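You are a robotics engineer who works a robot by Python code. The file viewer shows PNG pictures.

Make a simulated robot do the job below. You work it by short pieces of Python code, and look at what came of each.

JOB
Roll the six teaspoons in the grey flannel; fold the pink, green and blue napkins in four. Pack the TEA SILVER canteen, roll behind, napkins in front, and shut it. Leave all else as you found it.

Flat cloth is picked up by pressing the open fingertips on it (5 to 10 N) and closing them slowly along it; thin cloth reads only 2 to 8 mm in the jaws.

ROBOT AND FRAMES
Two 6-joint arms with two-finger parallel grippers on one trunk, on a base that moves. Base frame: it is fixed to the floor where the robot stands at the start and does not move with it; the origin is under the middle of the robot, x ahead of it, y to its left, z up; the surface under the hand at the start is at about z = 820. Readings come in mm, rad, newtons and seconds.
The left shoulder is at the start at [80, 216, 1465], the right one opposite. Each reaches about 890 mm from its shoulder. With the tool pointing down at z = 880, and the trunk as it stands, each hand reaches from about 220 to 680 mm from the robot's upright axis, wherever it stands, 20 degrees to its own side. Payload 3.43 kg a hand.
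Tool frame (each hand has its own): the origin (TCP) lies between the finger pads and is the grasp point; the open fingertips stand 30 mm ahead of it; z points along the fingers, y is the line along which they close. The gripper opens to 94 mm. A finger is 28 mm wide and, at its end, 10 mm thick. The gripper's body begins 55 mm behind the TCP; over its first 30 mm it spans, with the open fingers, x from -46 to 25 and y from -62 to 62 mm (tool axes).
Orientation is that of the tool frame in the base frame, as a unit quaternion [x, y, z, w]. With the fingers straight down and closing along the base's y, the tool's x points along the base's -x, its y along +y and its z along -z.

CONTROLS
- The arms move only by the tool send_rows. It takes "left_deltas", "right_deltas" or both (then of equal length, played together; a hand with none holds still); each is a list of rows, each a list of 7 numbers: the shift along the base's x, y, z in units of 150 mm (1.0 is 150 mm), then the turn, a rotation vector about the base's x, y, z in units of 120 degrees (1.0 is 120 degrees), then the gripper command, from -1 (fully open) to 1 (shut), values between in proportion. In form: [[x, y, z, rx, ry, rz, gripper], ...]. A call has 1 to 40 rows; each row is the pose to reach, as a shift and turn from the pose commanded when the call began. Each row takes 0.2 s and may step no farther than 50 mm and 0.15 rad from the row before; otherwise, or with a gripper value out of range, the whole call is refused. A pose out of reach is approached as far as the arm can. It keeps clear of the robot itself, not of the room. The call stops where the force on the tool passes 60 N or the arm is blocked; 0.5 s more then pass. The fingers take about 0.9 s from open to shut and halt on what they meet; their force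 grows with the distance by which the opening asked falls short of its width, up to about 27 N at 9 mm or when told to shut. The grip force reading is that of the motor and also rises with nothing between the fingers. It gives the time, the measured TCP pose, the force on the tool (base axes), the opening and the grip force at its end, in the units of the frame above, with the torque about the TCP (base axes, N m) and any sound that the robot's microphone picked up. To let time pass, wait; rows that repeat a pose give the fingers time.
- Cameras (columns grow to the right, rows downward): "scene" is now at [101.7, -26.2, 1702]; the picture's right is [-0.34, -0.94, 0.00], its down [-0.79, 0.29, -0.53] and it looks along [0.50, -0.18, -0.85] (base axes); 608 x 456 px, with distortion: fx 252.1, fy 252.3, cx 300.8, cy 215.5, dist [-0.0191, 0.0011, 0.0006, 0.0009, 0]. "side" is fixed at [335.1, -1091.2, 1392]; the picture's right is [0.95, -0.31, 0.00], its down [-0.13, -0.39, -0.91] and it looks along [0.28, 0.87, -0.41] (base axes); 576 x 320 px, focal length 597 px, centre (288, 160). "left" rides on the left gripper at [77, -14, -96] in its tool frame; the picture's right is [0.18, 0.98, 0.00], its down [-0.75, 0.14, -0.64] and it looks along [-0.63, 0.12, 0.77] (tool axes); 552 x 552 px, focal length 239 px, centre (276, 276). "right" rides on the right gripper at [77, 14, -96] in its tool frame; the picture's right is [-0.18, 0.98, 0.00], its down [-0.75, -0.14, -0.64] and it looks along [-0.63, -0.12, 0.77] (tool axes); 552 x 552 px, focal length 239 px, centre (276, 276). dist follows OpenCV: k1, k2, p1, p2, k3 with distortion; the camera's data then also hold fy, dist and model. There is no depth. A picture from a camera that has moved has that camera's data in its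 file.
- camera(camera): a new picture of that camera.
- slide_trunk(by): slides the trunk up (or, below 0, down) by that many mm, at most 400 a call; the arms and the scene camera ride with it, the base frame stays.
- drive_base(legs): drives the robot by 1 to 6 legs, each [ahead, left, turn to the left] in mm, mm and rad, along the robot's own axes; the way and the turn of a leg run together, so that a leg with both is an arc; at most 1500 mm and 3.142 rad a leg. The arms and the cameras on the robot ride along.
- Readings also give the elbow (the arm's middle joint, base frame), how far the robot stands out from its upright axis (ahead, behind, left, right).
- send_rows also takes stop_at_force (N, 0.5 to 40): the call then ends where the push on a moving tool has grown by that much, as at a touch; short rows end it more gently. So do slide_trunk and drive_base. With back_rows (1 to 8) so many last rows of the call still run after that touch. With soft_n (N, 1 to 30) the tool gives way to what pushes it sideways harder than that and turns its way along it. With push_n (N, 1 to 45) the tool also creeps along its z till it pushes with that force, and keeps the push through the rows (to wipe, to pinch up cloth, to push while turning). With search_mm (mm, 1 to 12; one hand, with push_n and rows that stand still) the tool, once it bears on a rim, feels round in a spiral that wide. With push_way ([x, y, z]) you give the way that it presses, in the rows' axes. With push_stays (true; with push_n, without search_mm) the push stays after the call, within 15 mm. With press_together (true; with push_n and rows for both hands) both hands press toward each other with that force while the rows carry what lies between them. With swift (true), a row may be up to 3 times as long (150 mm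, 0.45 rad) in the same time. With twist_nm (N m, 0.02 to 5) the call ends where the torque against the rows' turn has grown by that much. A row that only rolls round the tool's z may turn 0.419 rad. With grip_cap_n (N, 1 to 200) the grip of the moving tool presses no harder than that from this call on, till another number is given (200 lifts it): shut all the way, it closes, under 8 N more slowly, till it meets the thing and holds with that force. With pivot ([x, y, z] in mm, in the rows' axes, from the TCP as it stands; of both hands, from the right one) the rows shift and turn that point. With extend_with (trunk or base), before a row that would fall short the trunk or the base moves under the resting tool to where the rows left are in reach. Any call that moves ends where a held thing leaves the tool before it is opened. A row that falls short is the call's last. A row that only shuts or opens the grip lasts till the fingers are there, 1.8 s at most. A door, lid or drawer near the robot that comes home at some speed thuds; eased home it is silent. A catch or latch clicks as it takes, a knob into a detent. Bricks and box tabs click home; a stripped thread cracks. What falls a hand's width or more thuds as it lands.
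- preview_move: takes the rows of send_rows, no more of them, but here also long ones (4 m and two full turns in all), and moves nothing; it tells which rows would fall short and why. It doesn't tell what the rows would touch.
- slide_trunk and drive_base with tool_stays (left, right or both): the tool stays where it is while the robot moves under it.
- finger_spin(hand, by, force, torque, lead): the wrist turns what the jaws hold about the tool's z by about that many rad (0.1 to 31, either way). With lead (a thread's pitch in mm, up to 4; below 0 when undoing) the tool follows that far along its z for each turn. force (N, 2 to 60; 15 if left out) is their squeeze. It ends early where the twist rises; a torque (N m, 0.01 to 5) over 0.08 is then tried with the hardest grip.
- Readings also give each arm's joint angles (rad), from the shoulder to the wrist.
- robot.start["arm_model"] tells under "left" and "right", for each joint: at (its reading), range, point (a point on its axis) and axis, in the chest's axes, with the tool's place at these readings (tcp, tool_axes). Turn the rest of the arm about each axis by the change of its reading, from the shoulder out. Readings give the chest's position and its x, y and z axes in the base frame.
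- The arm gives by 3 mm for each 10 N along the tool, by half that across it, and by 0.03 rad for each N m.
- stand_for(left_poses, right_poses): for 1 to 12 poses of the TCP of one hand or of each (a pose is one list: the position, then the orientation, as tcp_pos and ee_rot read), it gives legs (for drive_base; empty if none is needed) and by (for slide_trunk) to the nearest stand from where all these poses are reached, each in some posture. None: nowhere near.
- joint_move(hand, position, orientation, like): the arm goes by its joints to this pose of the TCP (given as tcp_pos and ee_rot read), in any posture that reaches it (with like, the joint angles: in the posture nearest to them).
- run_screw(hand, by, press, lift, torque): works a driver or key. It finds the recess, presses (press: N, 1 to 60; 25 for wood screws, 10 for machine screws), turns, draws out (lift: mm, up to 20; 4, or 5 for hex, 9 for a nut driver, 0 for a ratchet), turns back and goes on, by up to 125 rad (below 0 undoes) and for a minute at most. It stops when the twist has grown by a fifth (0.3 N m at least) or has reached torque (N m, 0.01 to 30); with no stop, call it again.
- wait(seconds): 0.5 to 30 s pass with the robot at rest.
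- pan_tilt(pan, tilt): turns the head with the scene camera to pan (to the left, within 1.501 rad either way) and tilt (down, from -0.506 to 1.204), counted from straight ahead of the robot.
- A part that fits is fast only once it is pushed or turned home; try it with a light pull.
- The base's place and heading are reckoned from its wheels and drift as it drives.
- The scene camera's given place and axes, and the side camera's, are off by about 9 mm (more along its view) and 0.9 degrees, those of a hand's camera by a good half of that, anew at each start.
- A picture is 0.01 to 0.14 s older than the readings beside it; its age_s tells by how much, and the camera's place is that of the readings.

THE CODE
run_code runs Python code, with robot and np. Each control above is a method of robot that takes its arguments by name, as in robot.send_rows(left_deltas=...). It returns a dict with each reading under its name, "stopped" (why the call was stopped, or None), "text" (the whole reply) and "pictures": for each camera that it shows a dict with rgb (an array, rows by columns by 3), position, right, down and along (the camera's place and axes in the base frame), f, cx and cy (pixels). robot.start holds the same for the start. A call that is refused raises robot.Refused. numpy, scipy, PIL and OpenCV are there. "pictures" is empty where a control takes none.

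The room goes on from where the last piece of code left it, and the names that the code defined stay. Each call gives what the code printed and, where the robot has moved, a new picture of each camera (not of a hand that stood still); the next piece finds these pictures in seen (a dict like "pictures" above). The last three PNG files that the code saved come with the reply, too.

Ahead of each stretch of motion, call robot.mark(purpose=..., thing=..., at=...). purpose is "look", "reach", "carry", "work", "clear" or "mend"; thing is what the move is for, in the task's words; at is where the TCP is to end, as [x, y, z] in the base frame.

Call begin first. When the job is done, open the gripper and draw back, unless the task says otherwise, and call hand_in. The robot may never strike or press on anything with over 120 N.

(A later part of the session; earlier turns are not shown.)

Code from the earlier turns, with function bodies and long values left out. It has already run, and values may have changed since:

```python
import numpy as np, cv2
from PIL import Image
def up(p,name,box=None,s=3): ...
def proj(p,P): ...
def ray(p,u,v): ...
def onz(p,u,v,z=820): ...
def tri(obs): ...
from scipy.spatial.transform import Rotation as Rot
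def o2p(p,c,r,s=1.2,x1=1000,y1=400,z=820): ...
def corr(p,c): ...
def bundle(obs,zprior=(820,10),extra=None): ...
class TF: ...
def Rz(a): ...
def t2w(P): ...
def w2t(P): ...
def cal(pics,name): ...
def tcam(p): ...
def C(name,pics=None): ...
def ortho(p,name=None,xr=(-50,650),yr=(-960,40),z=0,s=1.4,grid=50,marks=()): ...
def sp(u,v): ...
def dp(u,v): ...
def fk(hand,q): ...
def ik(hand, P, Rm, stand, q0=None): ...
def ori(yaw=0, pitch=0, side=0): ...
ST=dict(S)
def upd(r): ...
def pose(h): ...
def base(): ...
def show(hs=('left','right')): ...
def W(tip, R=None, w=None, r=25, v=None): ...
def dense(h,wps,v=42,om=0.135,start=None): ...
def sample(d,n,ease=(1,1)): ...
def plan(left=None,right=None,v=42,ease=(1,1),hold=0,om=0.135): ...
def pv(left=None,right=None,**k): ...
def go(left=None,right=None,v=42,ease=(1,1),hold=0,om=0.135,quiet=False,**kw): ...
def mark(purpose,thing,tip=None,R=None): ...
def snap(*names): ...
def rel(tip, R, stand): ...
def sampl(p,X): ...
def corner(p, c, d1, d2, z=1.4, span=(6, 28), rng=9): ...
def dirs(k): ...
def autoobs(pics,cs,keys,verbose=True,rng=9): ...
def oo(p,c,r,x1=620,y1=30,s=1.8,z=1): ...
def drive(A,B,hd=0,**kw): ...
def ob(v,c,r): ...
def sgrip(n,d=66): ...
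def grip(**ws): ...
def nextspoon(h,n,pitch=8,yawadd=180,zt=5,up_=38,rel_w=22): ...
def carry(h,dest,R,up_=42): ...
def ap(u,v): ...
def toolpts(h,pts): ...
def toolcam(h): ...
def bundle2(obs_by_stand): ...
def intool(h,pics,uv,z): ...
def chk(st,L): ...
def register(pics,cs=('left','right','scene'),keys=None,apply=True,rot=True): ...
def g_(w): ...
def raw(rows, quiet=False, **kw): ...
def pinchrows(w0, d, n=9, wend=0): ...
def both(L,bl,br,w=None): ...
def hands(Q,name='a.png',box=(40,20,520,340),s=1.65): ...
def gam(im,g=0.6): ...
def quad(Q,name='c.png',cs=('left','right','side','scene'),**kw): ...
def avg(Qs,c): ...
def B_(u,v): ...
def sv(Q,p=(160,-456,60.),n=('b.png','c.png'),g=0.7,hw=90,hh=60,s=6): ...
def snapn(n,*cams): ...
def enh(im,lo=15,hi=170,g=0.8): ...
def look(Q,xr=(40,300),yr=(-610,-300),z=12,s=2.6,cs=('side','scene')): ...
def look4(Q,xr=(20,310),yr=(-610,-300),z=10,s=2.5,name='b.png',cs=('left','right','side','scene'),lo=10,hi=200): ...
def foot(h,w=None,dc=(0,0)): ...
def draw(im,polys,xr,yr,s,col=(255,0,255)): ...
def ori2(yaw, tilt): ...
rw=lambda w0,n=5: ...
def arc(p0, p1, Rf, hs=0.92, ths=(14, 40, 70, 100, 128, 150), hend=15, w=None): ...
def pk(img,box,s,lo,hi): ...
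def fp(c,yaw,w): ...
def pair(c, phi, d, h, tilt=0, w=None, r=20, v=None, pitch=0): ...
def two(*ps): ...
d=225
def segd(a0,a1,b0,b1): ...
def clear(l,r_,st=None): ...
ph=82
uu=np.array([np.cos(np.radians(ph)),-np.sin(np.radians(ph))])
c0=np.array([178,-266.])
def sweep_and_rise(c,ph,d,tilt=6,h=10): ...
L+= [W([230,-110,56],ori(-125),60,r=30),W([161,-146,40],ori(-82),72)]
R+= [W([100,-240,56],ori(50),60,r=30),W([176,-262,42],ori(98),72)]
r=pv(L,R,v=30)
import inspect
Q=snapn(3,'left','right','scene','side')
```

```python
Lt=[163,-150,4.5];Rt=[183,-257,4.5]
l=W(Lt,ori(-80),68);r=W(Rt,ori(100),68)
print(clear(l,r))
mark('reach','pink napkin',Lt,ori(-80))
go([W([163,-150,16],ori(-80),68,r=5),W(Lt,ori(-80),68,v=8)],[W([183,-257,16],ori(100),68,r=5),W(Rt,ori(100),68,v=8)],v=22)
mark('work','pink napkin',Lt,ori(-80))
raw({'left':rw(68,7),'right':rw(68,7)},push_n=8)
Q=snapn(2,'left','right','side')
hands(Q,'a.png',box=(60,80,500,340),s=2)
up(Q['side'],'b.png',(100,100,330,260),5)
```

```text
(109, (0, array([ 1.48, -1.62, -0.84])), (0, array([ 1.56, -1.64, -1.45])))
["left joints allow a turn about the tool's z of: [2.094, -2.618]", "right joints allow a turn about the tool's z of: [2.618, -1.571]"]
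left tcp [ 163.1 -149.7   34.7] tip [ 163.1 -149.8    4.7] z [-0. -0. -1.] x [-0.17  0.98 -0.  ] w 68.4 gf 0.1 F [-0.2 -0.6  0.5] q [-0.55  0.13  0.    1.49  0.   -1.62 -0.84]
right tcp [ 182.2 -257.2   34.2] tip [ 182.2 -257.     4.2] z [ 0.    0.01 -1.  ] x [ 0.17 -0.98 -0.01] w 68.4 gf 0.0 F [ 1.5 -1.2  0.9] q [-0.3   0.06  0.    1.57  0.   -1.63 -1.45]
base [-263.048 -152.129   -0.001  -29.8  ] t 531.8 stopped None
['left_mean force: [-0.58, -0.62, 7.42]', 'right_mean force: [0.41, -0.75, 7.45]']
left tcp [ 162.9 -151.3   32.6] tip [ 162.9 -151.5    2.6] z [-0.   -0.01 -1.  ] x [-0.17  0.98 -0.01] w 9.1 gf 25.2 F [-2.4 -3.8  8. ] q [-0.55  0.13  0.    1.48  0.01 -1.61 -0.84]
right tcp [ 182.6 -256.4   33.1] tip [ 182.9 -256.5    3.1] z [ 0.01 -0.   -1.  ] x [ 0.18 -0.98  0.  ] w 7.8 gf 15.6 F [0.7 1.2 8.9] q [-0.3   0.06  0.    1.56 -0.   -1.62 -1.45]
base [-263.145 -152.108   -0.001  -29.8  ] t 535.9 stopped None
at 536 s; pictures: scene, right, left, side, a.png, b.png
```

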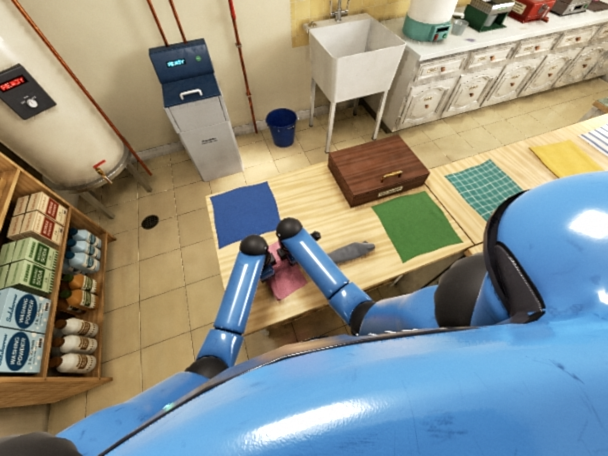

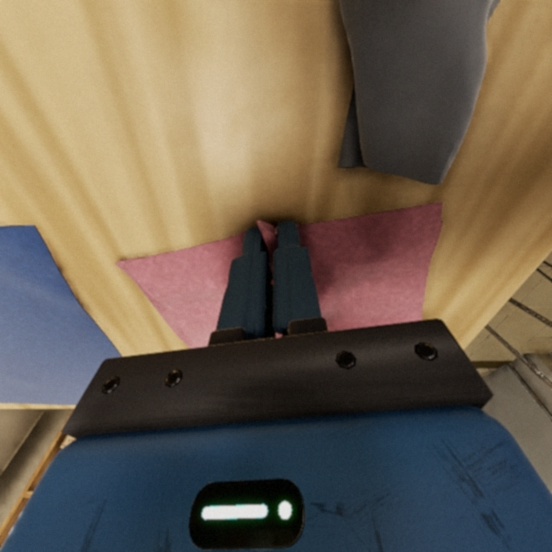

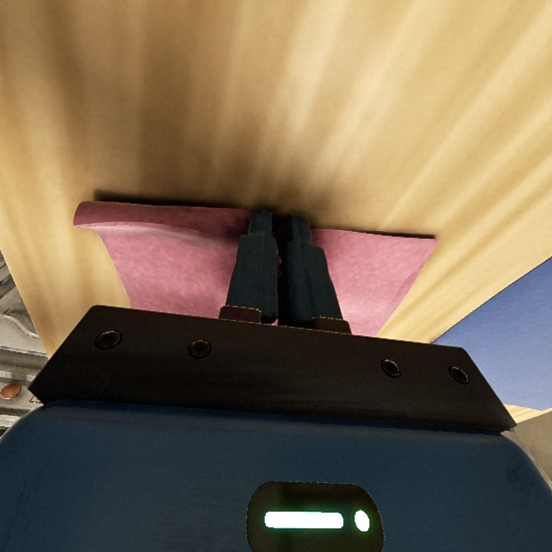

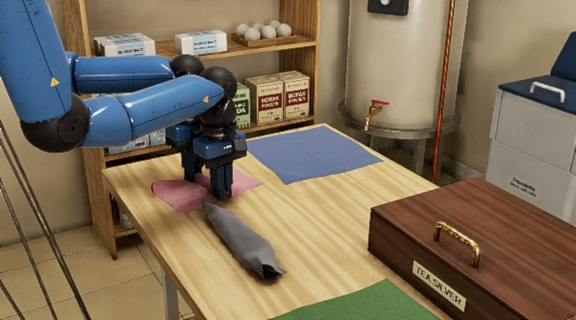

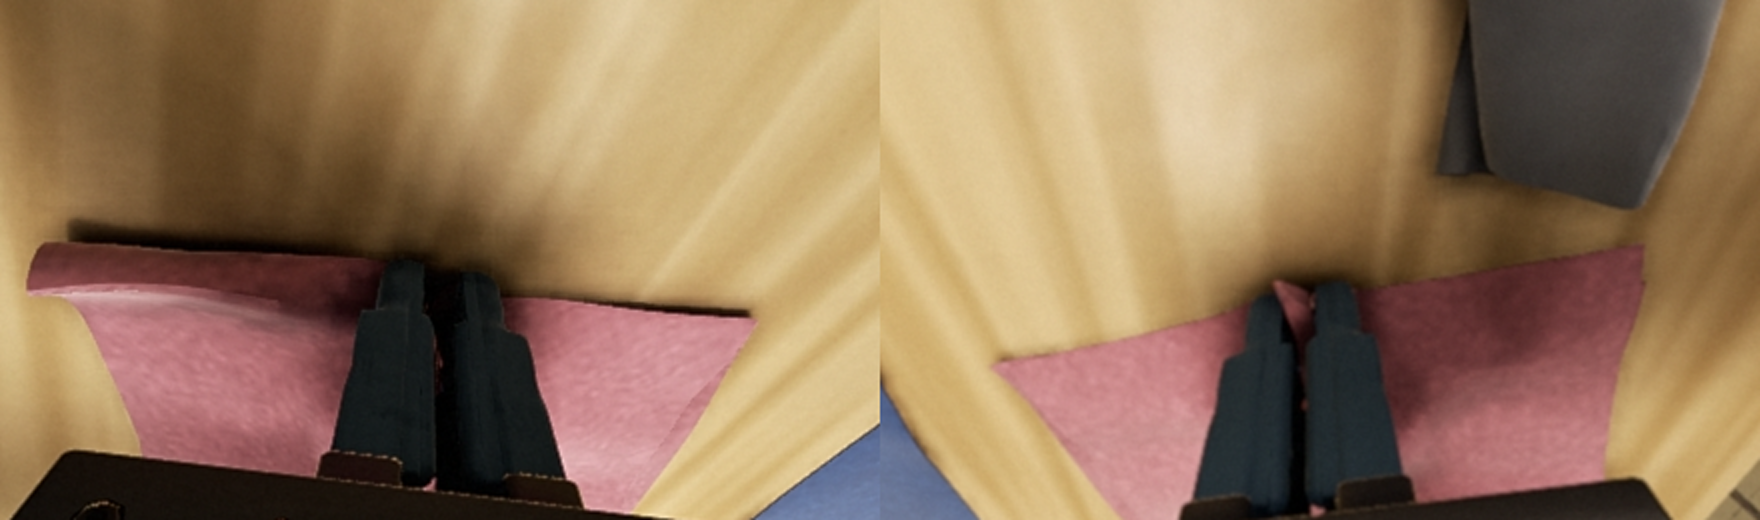

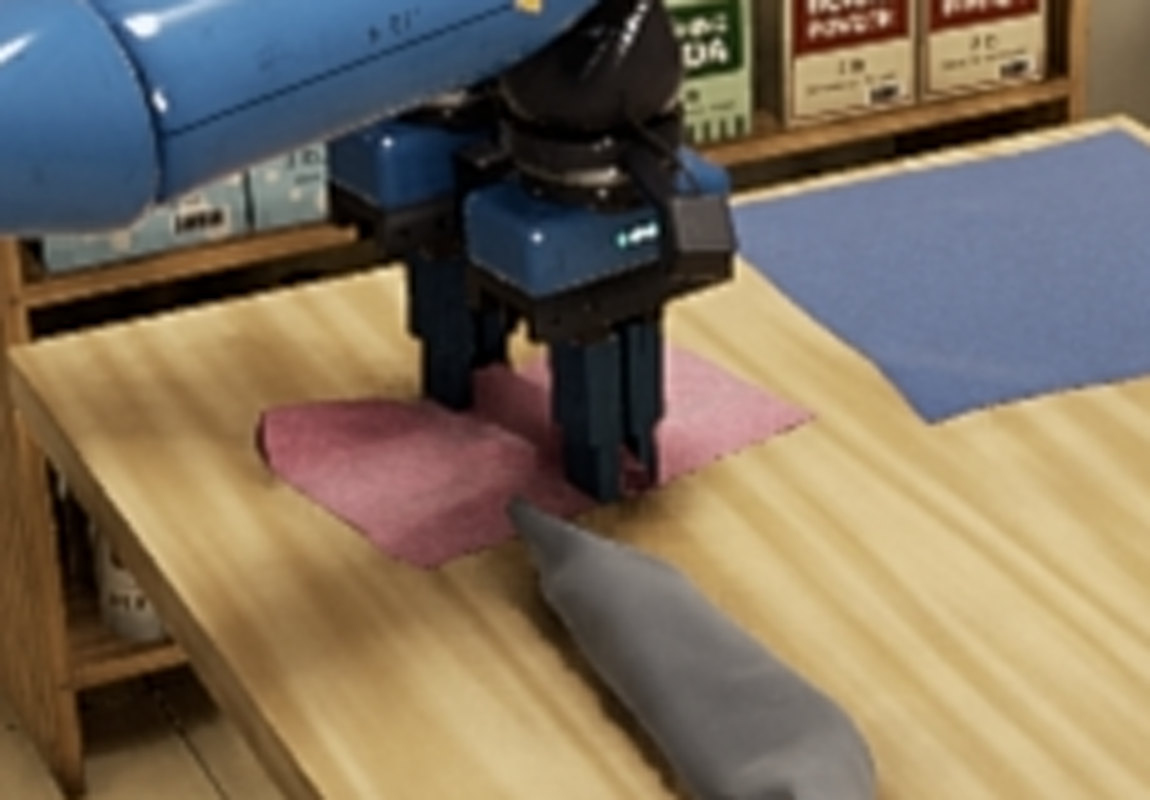

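```python
for st in ([-263,-152,0,-30],[-263,-152,0,40],[-300,-152,0,-30],[-330,-152,0,-30]):
    for p in (20,30,40,50):
        l,r=pair((8,-215),0,108,8,pitch=p)
        print(st,p,clear(l,r,np.array(st,float)))
for p in (20,30,40):
    L,R=two(pair((173,-204),-10,108.5,50,w=0),pair((170,-210),-3,108.5,118,w=0),pair((125,-215),0,108.5,100,w=0,pitch=p*.3),pair((8,-215),0,108.5,9,w=0,pitch=p))
    pv(L,R,v=20)
print(ST.keys())
print([ (k,ST[k]) for k in ST if 'stand' in k or 'out' in k])
```

```text
[-263, -152, 0, -30] 20 (108, (0, array([ 1.89, -1.45, -0.44])), (0, array([ 2.07, -1.24, -0.8 ])))
[-263, -152, 0, -30] 30 (108, (0, array([ 1.86, -1.39, -0.26])), (0, array([ 2.04, -1.12, -0.5 ])))
[-263, -152, 0, -30] 40 (108, (0, array([ 1.8 , -1.37, -0.07])), (0, array([ 1.97, -1.13, -0.13])))
[-263, -152, 0, -30] 50 (108, (0, array([ 1.69, -1.41,  0.12])), (0, array([ 1.87, -1.27,  0.2 ])))
[-263, -152, 0, 40] 20 (108, (0, array([ 1.64, -1.24, -0.37])), (0, array([ 1.81, -1.05, -0.74])))
[-263, -152, 0, 40] 30 (108, (0, array([ 1.6 , -1.2 , -0.15])), (0, array([ 1.77, -0.95, -0.39])))
[-263, -152, 0, 40] 40 (108, (0, array([ 1.52, -1.21,  0.08])), (0, array([ 1.69, -0.99,  0.02])))
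[-263, -152, 0, 40] 50 (108, (0, array([ 1.39, -1.27,  0.3 ])), (0, array([ 1.57, -1.15,  0.37])))
[-300, -152, 0, -30] 20 (108, (0, array([ 1.85, -1.42, -0.57])), (0, array([ 2.03, -1.25, -0.95])))
[-300, -152, 0, -30] 30 (108, (0, array([ 1.83, -1.33, -0.39])), (0, array([ 2.01, -1.07, -0.72])))
[-300, -152, 0, -30] 40 (108, (0, array([ 1.78, -1.28, -0.19])), (0, array([ 1.95, -0.98, -0.39])))
[-300, -152, 0, -30] 50 (108, (0, array([ 1.68, -1.28,  0.02])), (0, array([ 1.86, -1.02, -0.02])))
[-330, -152, 0, -30] 20 (108, (0, array([ 1.81, -1.4 , -0.65])), (0, array([ 1.98, -1.26, -1.04])))
[-330, -152, 0, -30] 30 (108, (0, array([ 1.8 , -1.29, -0.49])), (0, array([ 1.98, -1.06, -0.86])))
[-330, -152, 0, -30] 40 (108, (0, array([ 1.75, -1.22, -0.29])), (0, array([ 1.93, -0.91, -0.57])))
[-330, -152, 0, -30] 50 (108, (0, array([ 1.67, -1.19, -0.07])), (0, array([ 1.84, -0.87, -0.2 ])))
18 rows: left hand would fall short: row 18 (row 18: the arm would meet the robot's body; short by 8.0 mm and 0.017 rad; no clear posture reaches the last pose from here; it does with the base -71.0 mm ahead and 71.0 to the left; it does with the tool turned by [-0.052, 0.262, 0.0] rad about the base axes; with extend_with the robot looks for a place from which the rows are in reach)
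18 rows: left hand would fall short: row 16, 17, 18 (row 16: the arm would meet the robot's body; short by 19.0 mm and 0.035 rad; no clear posture reaches the last pose from here; it does with the base -100.0 mm ahead and 0.0 to the left; it does with the tool turned by [-0.052, 0.262, 0.0] rad about the base axes; with extend_with the robot looks for a place from which the rows are in reach)
18 rows: left hand would fall short: row 15, 16, 17, 18 (row 15: the arm would meet the robot's body; short by 22.0 mm and 0.07 rad; no clear posture reaches the last pose from here; it does with the base -100.0 mm ahead and 0.0 to the left; it does with the tool turned by [-0.105, 0.506, 0.0] rad about the base axes; with extend_with the robot looks for a place from which the rows are in reach)
right hand would fall short: row 17, 18 (row 17: the arm would meet the robot's body; short by 4.0 mm and 0.017 rad; no clear posture reaches the last pose from here; it does with the base 0.0 mm ahead and 100.0 to the left; it does with the tool turned by [-0.175, 0.157, -0.122] rad about the base axes; with extend_with the robot looks for a place from which the rows are in reach)
dict_keys(['stopped', 'text', 't', 'left_tcp_pos', 'left_ee_rot', 'left_wrist_force', 'left_wrist_torque', 'left_width', 'left_finger_force', 'left_joint angles', 'left_elbow', 'right_tcp_pos', 'right_ee_rot', 'right_wrist_force', 'right_wrist_torque', 'right_width', 'right_finger_force', 'right_joint angles', 'right_elbow', 'trunk travel left (down, up)', 'robot x, y, heading', 'stands out', 'chest position', 'chest axes', 'head pan, tilt', 'pictures', 'arm_model', "left joints allow a turn about the tool's z of", "right joints allow a turn about the tool's z of", 'left_mean force', 'right_mean force', 'stopped in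 row 8 (left hand)', 'right_still pressing with', 'left_still pressing with', 'stopped in row 1 (right hand)'])
[('stands out', [490.0, 400.0, 340.0, 380.0]), ("left joints allow a turn about the tool's z of", [2.094, -2.618]), ("right joints allow a turn about the tool's z of", [2.618, -1.571])]
at 536 s; pictures: scene, side
```

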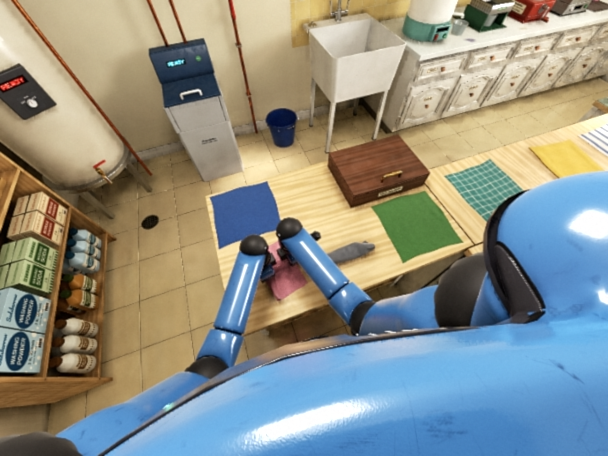

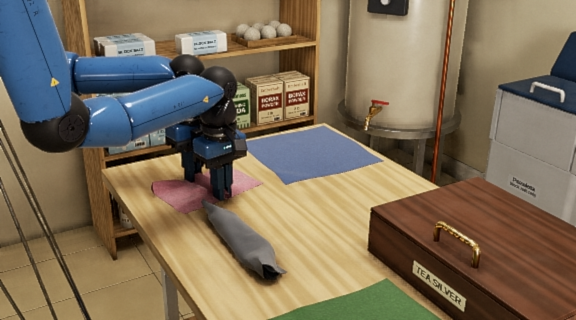

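```python
L,R=two(pair((173,-204),-10,107,30,w=0,v=9),pair((178,-205),-8,107,85,w=0,v=16),pair((200,-212),-2,107,135,w=0,pitch=6))
pv(L,R,v=18)
mark('work','pink napkin',L[-1]['tip'],L[-1]['R'])
go(L,R,v=18)
Q=snapn(2,'left','right','side','scene')
hands(Q,'a.png',box=(60,80,500,400),s=2)
up(Q['side'],'b.png',(100,70,330,260),5)
```

```text
12 rows: every row is in reach
["left joints allow a turn about the tool's z of: [1.92, -2.618]", "right joints allow a turn about the tool's z of: [2.618, -1.571]"]
left tcp [ 195.4 -157.6  160.6] tip [ 198.5 -157.5  130.8] z [ 0.11  0.   -0.99] x [-0.04  1.   -0.  ] w 3.4 gf 26.7 F [-0.2 -1.6 -0.3] q [-0.56  0.21  0.    1.78 -0.06 -1.91 -0.99]
right tcp [ 198.8 -265.8  160.5] tip [ 201.6 -265.6  130.6] z [ 0.1   0.01 -1.  ] x [ 0.03 -1.   -0.  ] w 2.1 gf 27.0 F [ 0.6 -0.9  0. ] q [-0.28  0.1   0.    1.93 -0.02 -1.93 -1.34]
base [-263.048 -152.129   -0.002  -29.8  ] t 539.1 stopped None
at 539 s; pictures: scene, right, left, side, a.png, b.png
```

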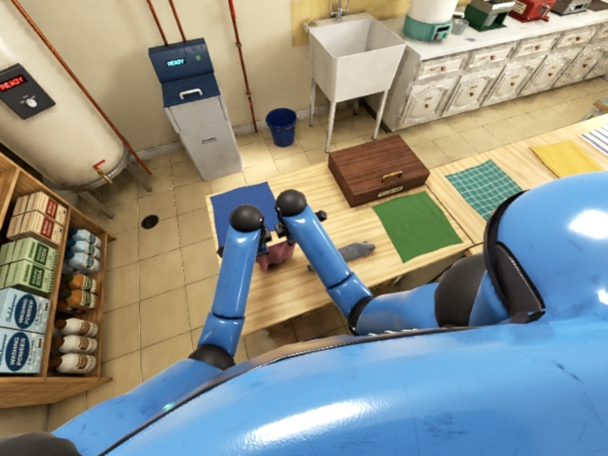

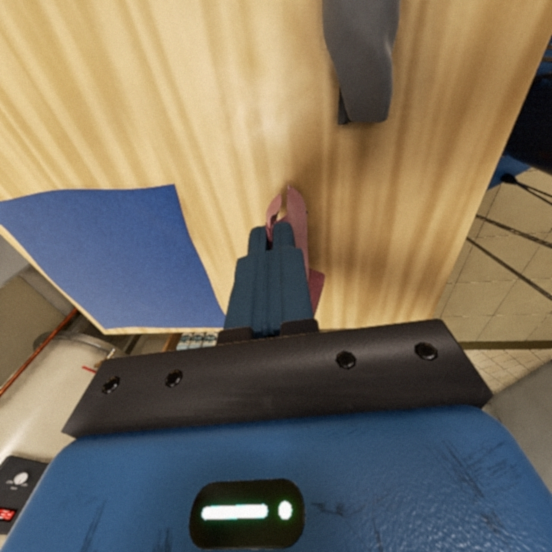

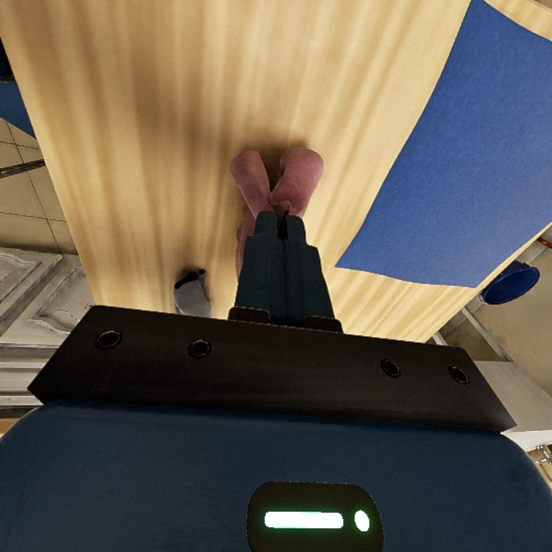

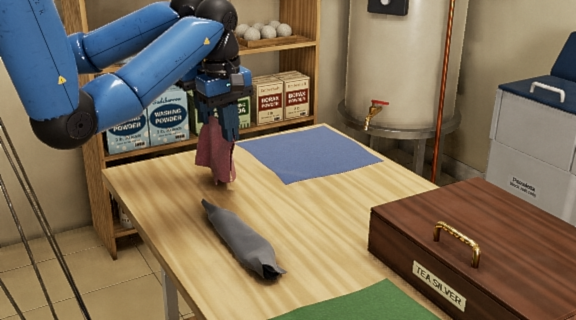

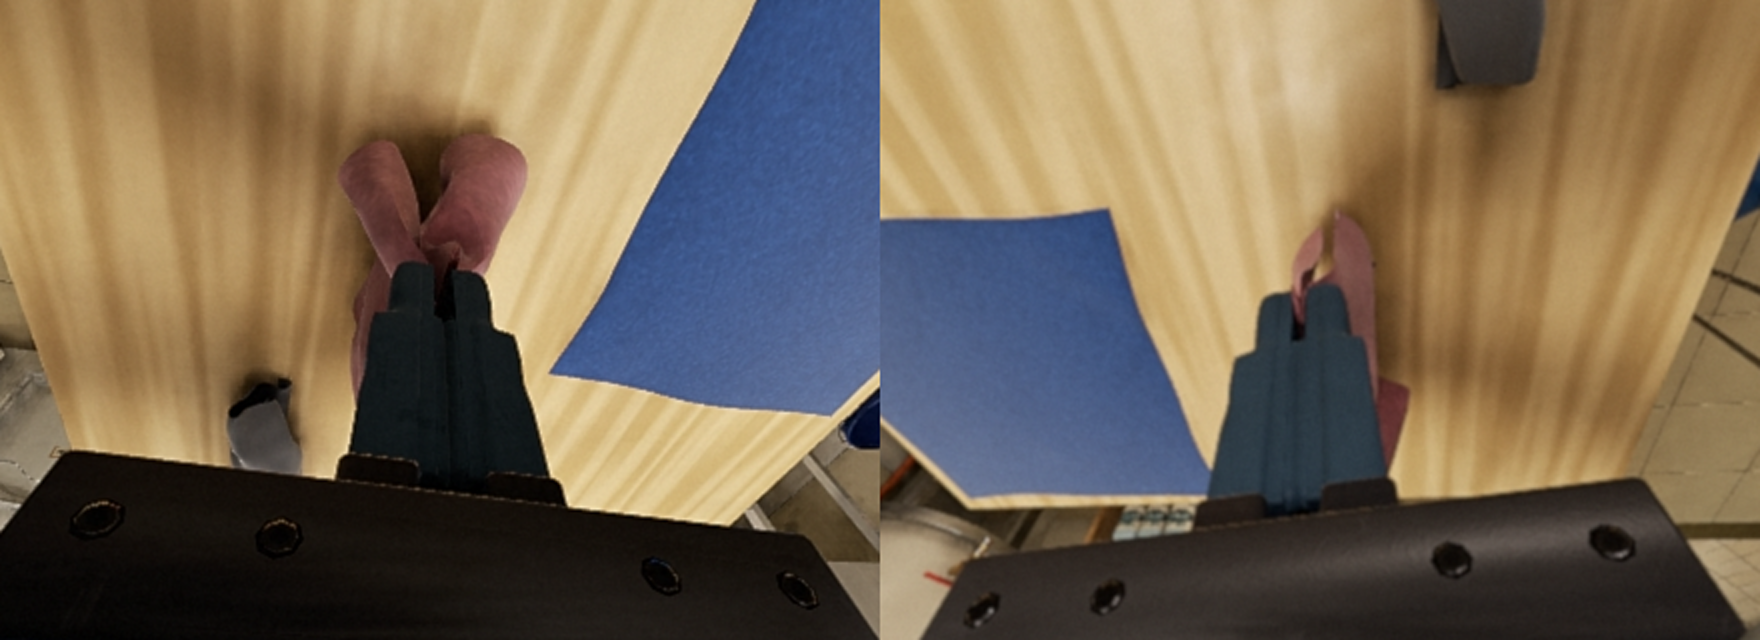

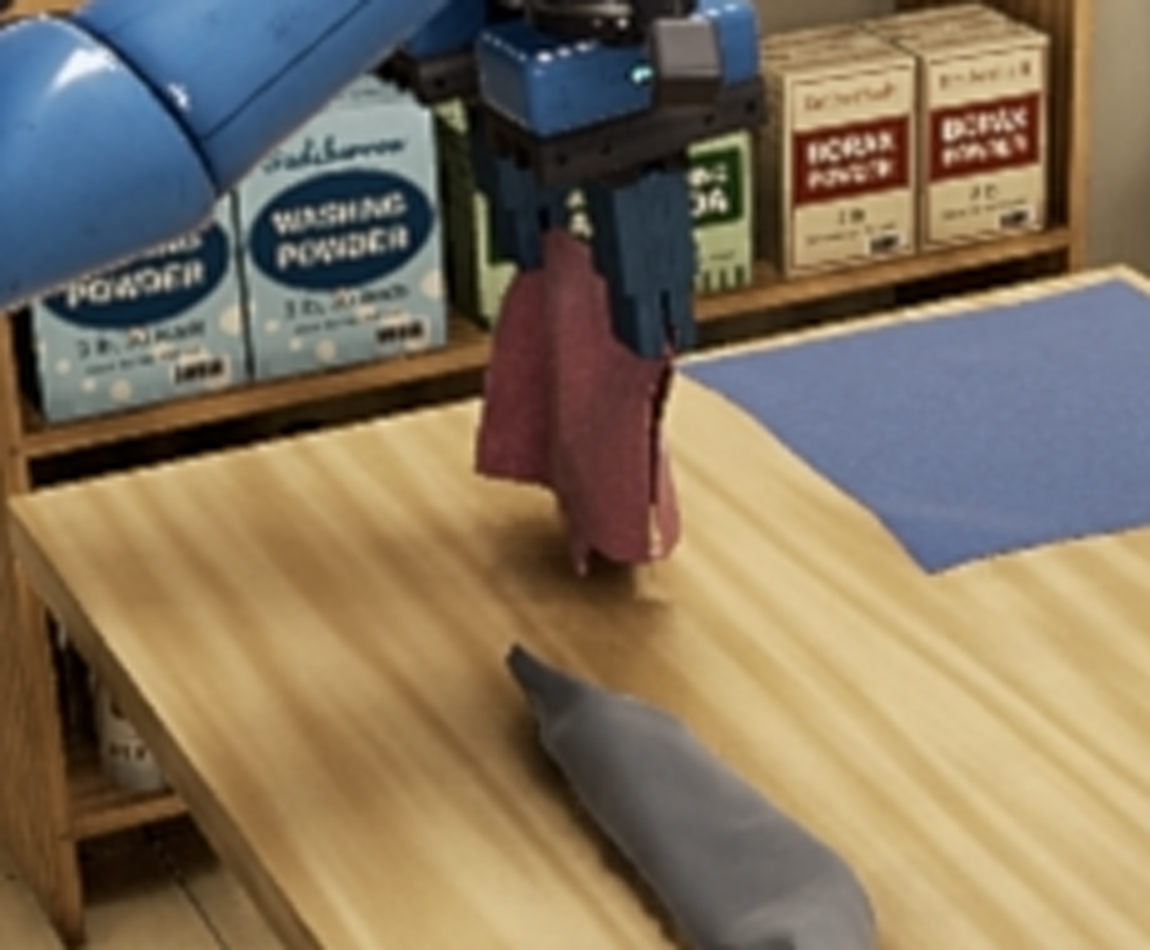

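```python
Q=snapn(8,'left','right','side','scene')
a=pk(Q['right']['rgb'],(235,165,345,330),6,10,210);b=pk(Q['left']['rgb'],(215,130,335,295),6,10,200)
Image.fromarray(np.hstack([b,a])).save('a.png')
s1=pk(Q['side']['rgb'],(185,100,255,200),10,10,200);s2=pk(Q['scene']['rgb'],(235,215,315,285),12,10,230)
Image.fromarray(np.hstack([s1,np.vstack([s2,np.zeros((1000-s2.shape[0],s2.shape[1],3),np.uint8)])])).save('b.png')
```

```text
at 539 s; pictures: a.png, b.png
```

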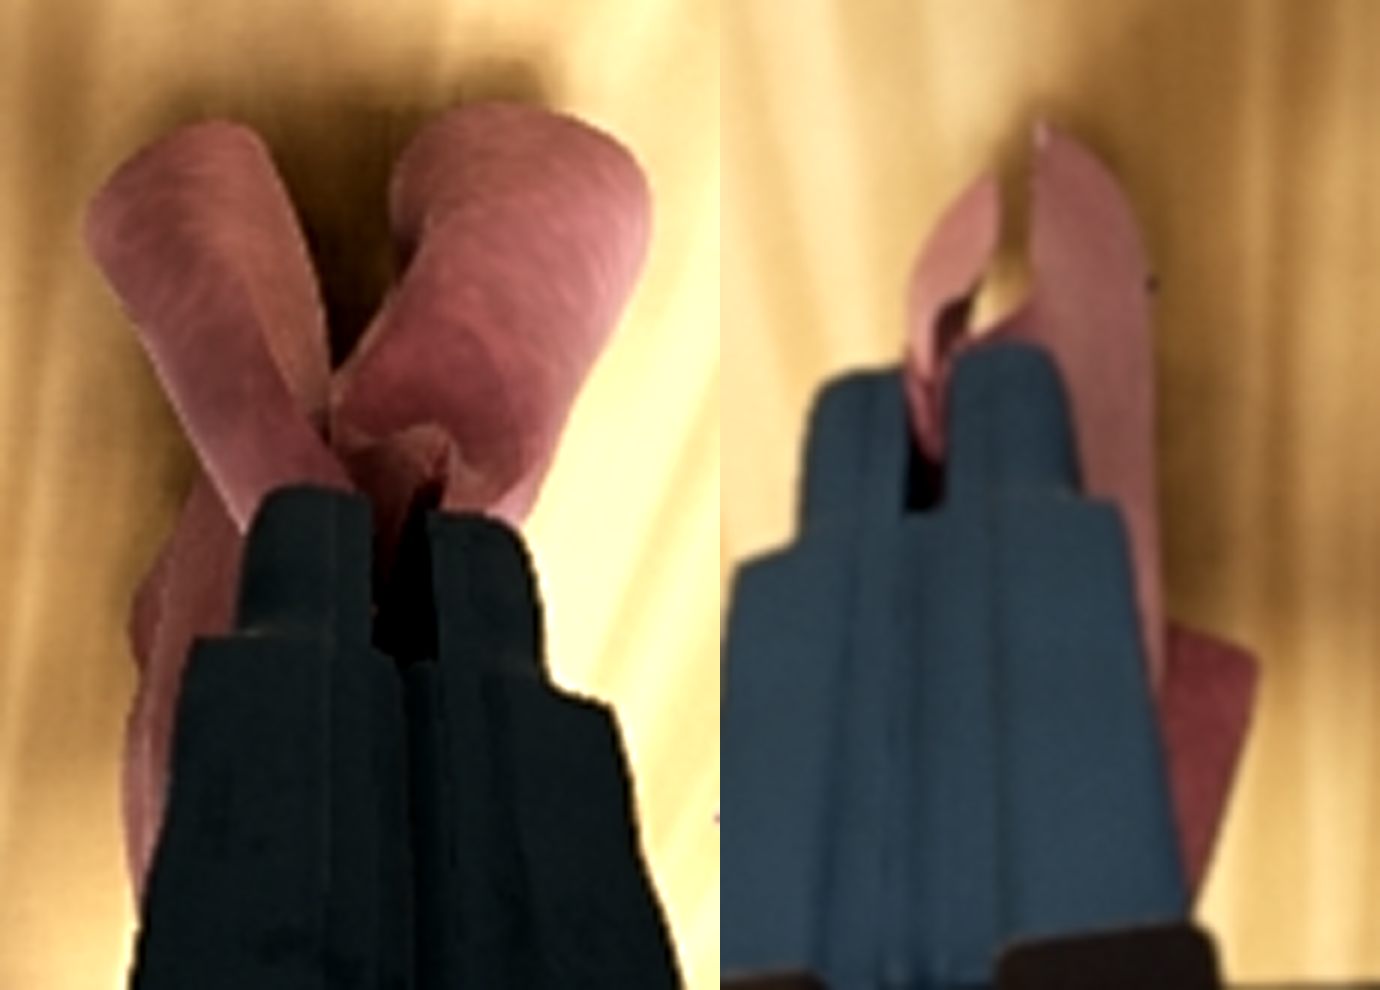

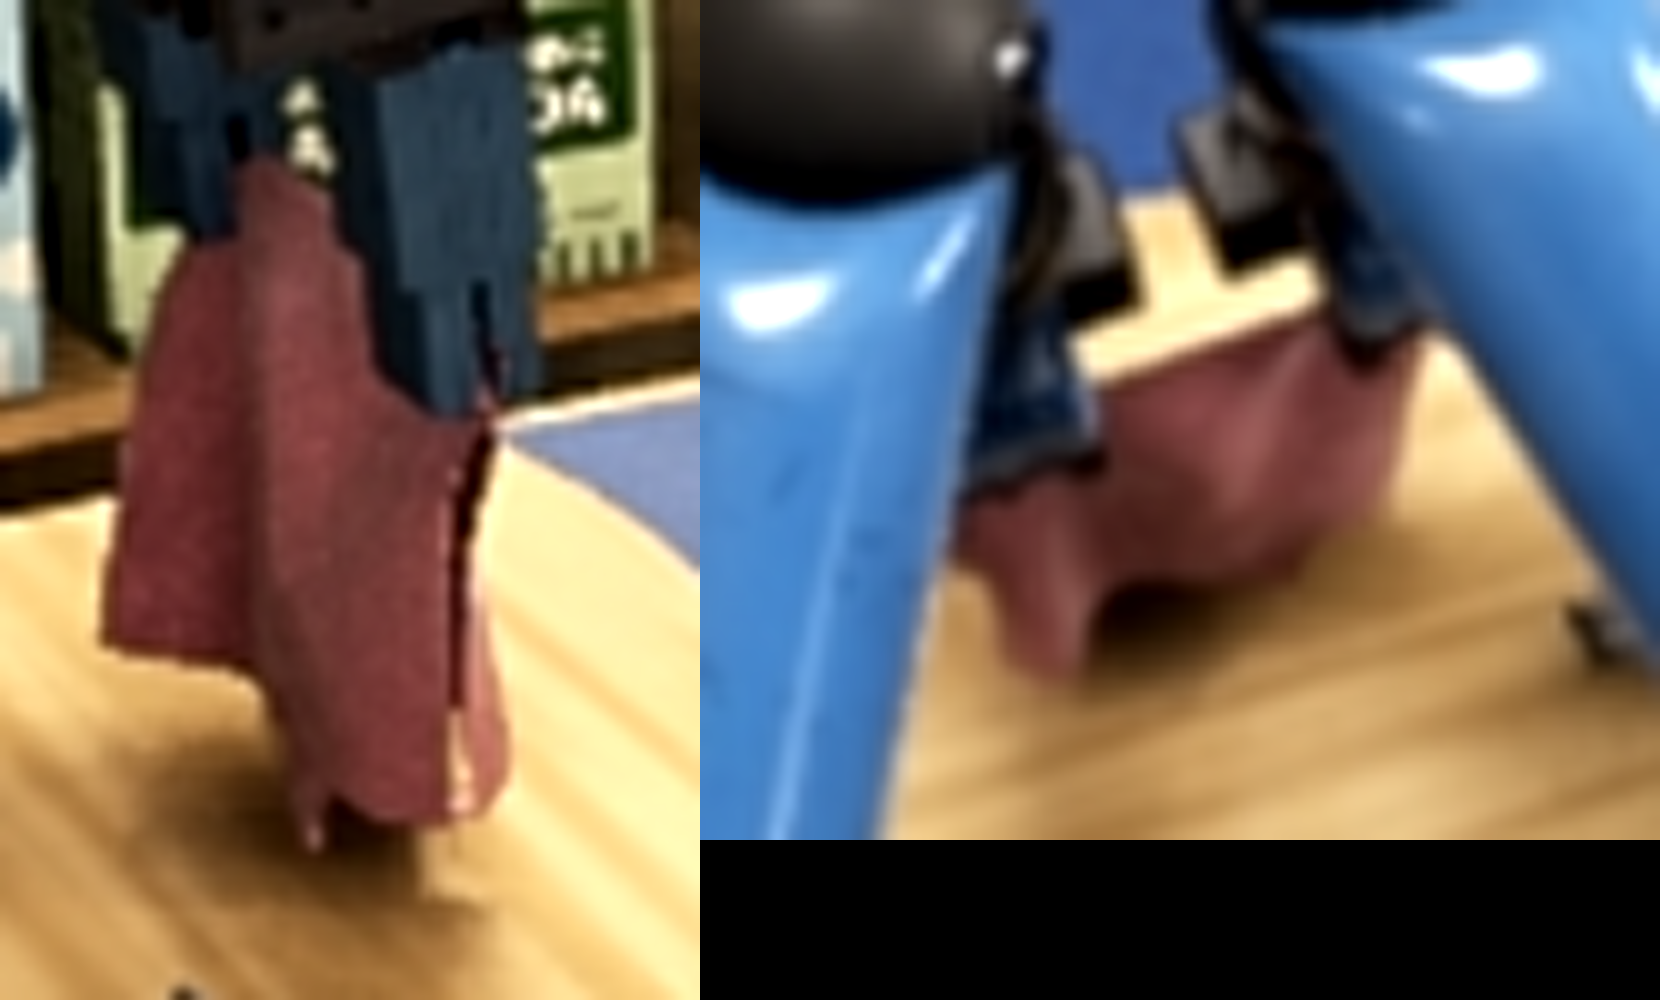

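```python
cs,cr,cl,cc=[C(c,Q) for c in ('side','right','left','scene')]
print('low corner',tri([(cs,216.5,185),(cr,307.2,212)]))
print('outer near corner',tri([(cs,185+45,100+82),(cr,235+(1042-720)/6,165+122/6)]))
print('outer far corner',tri([(cs,185+48,100+81),(cr,235+(997-720)/6,165+175/6)]))
print('fold near',tri([(cs,185+10.2,100+64.5),(cr,235+(1258-720)/6,165+660/6),(cc,235+(1070-700)/12,215+680/12)]))
for h in (0,10,20,30): print(h,onz(cs,216.5,185,h).round(), onz(cs,185+42.5,100+89,h).round())
s1=pk(Q['side']['rgb'],(200,160,245,200),22,30,230)
Image.fromarray(s1).save('b.png')
```

```text
low corner (array([ 181.671, -229.762,   20.645]), [array([0.3, 0.1]), array([0.5, 0.3])])
outer near corner (array([ 195.545, -266.987,   40.356]), [array([0.5, 0. ]), array([1. , 0.4])])
outer far corner (array([ 204.747, -258.962,   36.944]), [array([-0.1, -0. ]), array([-0.1, -0.1])])
fold near (array([ 166.62 , -155.555,   39.472]), [array([0.3, 0.5]), array([0.5, 1.3]), array([ 0.1, -0.1])])
0 [ 197. -191.    0.] [ 210. -220.    0.]
10 [ 190. -210.   10.] [ 202. -238.   10.]
20 [ 182. -228.   20.] [ 194. -255.   20.]
30 [ 174. -246.   30.] [ 186. -273.   30.]
at 539 s; pictures: b.png
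```

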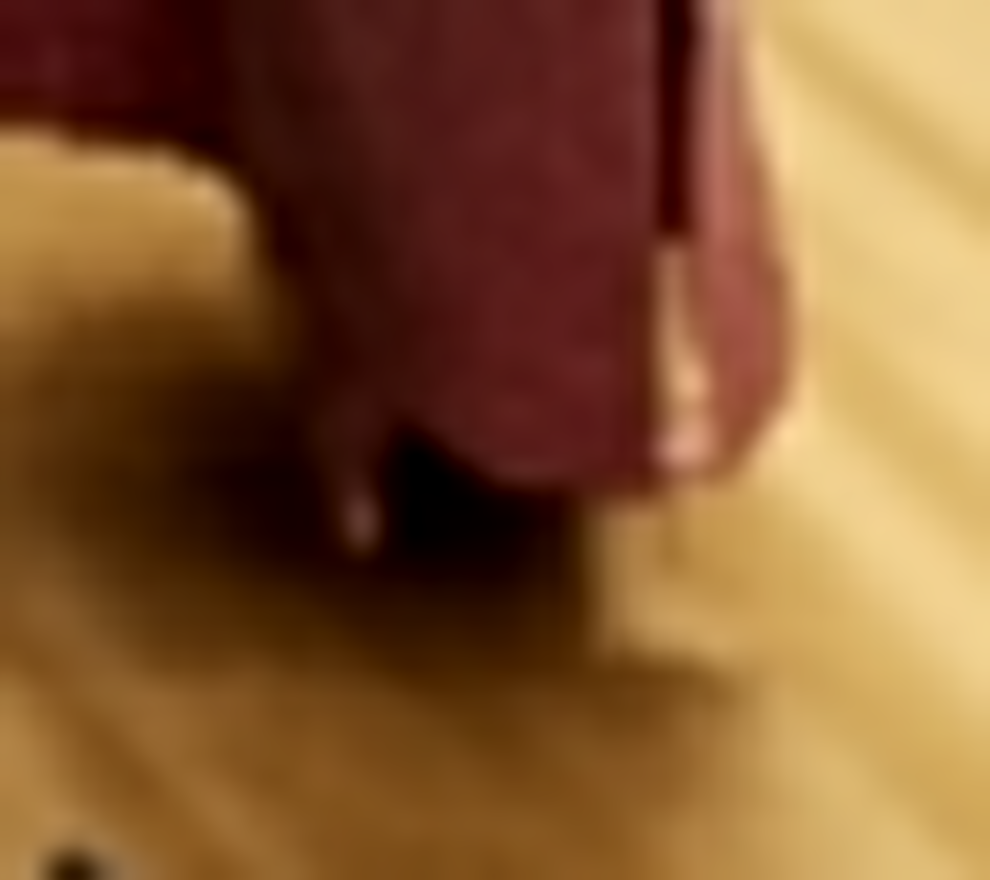

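```python
def tp(rt,phi,al,d=108,w=(0,0),deep=0,r=20,v=None,pitch=0):
    # pair tilted by al about the closing axis (left hand up); rt: right fingertip point
    P=Rz(-np.radians(phi))@Rot.from_rotvec([np.radians(al),0,0]).as_matrix()
    rt=np.array(rt,float);Rl=P@ori(-90,pitch);Rr=P@ori(90,pitch)
    return W(rt+P@np.array([0,d,0]),Rl,w[0],r=r,v=v),W(rt+deep*Rr[:,2],Rr,w[1],r=r,v=v)
for st in ([-263,-152,0,-30],[-175,-152,0,-30]):
  for rt in ((200,-266,120),(270,-300,120),(330,-380,120)):
    for phi in (0,25,50,75):
        l,r=tp(rt,phi,45)
        print(st[0],rt,phi,clear(l,r,np.array(st,float)))
```

```text
-263 (200, -266, 120) 0 (108, (43, array([ 0.03, -1.92, -0.69])), (0, array([ 1.69, -1.84, -1.54])))
-263 (200, -266, 120) 25 (108, (9, array([ 1.27, -2.01, -1.43])), (0, array([ 1.91, -1.54, -1.21])))
-263 (200, -266, 120) 50 (107, (0, array([ 1.45, -1.8 , -1.78])), (0, array([ 2.06, -1.19, -0.76])))
-263 (200, -266, 120) 75 (96, (0, array([ 1.61, -1.55, -2.13])), (0, array([ 2.11, -0.98, -0.01])))
-263 (270, -300, 120) 0 (107, (3, array([ 0.22, -1.87, -0.8 ])), (0, array([ 1.4 , -1.82, -1.62])))
-263 (270, -300, 120) 25 (108, (0, array([ 0.77, -1.85, -1.31])), (0, array([ 1.68, -1.56, -1.27])))
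-263 (270, -300, 120) 50 (108, (0, array([ 1.07, -1.65, -1.71])), (0, array([ 1.87, -1.26, -0.84])))
-263 (270, -300, 120) 75 (98, (0, array([ 1.29, -1.42, -2.1 ])), (0, array([ 1.97, -1.03, -0.2 ])))
-263 (330, -380, 120) 0 (102, (69, array([ 0.22, -1.69, -0.81])), (0, array([ 0.98, -1.79, -1.82])))
-263 (330, -380, 120) 25 (108, (47, array([0.22, 1.51, 2.01])), (0, array([ 1.37, -1.6 , -1.42])))
-263 (330, -380, 120) 50 (108, (23, array([0.22, 1.3 , 1.72])), (0, array([ 1.64, -1.33, -1.01])))
-263 (330, -380, 120) 75 (107, (0, array([ 0.42, -1.13, -1.81])), (0, array([ 1.79, -1.08, -0.47])))
-175 (200, -266, 120) 0 (108, (80, array([ 0.03, -2.01, -0.57])), (0, array([ 1.94, -1.88, -1.56])))
-175 (200, -266, 120) 25 (108, (46, array([ 1.57, -2.01, -1.4 ])), (0, array([ 2.11, -1.56, -1.28])))
-175 (200, -266, 120) 50 (108, (0, array([ 1.66, -1.96, -1.74])), (0, array([ 2.23, -1.12, -0.82])))
-175 (200, -266, 120) 75 (99, (0, array([ 1.81, -1.69, -2.06])), (0, array([ 2.26, -0.89,  0.19])))
-175 (270, -300, 120) 0 (107, (33, array([ 0.03, -1.92, -0.64])), (0, array([ 1.72, -1.91, -1.6 ])))
-175 (270, -300, 120) 25 (108, (15, array([ 1.17, -2.01, -1.35])), (0, array([ 1.93, -1.62, -1.29])))
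-175 (270, -300, 120) 50 (108, (0, array([ 1.37, -1.83, -1.72])), (0, array([ 2.09, -1.26, -0.9 ])))
-175 (270, -300, 120) 75 (99, (0, array([ 1.55, -1.58, -2.07])), (0, array([ 2.16, -0.97, -0.17])))
-175 (330, -380, 120) 0 (104, (30, array([ 0.22, -1.85, -0.71])), (0, array([ 1.41, -1.95, -1.76])))
-175 (330, -380, 120) 25 (108, (11, array([ 0.22, -1.69, -1.04])), (0, array([ 1.68, -1.71, -1.42])))
-175 (330, -380, 120) 50 (108, (0, array([ 0.7 , -1.62, -1.5 ])), (0, array([ 1.89, -1.41, -1.05])))
-175 (330, -380, 120) 75 (104, (0, array([ 1.03, -1.42, -1.93])), (0, array([ 2.02, -1.09, -0.52])))
at 539 s; pictures: none, as the robot has not moved
```

```python
ps=[tp((201.6+(262-201.6)*k,-265.6+(-290+265.6)*k,131+(122-131)*k),-2+50*k,46*k,pitch=6*(1-k)) for k in (.25,.5,.75,1)]
L,R=two(*ps)
print([clear(*p)[0] for p in ps]);pv(L,R,v=18,om=.1)
mark('mend','pink napkin',R[-1]['tip'],R[-1]['R'])
go(L,R,v=18,om=.1)
Q=snapn(6,'left','right','side','scene')
hands(Q,'a.png',box=(100,40,460,360),s=2.4)
up(gam(Q['side']['rgb'],.8),'b.png',(170,50,330,220),6)
```

```text
[108, 108, 108, 108]
14 rows: every row is in reach
["left joints allow a turn about the tool's z of: [1.222, -2.618]", "right joints allow a turn about the tool's z of: [2.618, -2.094]"]
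left tcp [ 300.9 -253.9  220.4] tip [ 317.  -239.4  199.6] z [ 0.54  0.48 -0.69] x [0.52 0.46 0.72] w 3.1 gf 26.8 F [-0.6 -1.5 -0.6] q [-0.84  0.61  0.    1.15 -0.82 -1.7  -1.71]
right tcp [ 246.  -304.8  142.3] tip [ 262.  -290.5  121.4] z [ 0.53  0.48 -0.7 ] x [-0.52 -0.47 -0.72] w 2.1 gf 27.0 F [ 3.5 -0.4 -0.2] q [ 0.1  -0.1   0.    1.89  0.6  -1.25 -0.87]
base [-263.048 -152.129   -0.001  -29.8  ] t 542.5 stopped None
at 543 s; pictures: scene, right, left, side, a.png, b.png
```

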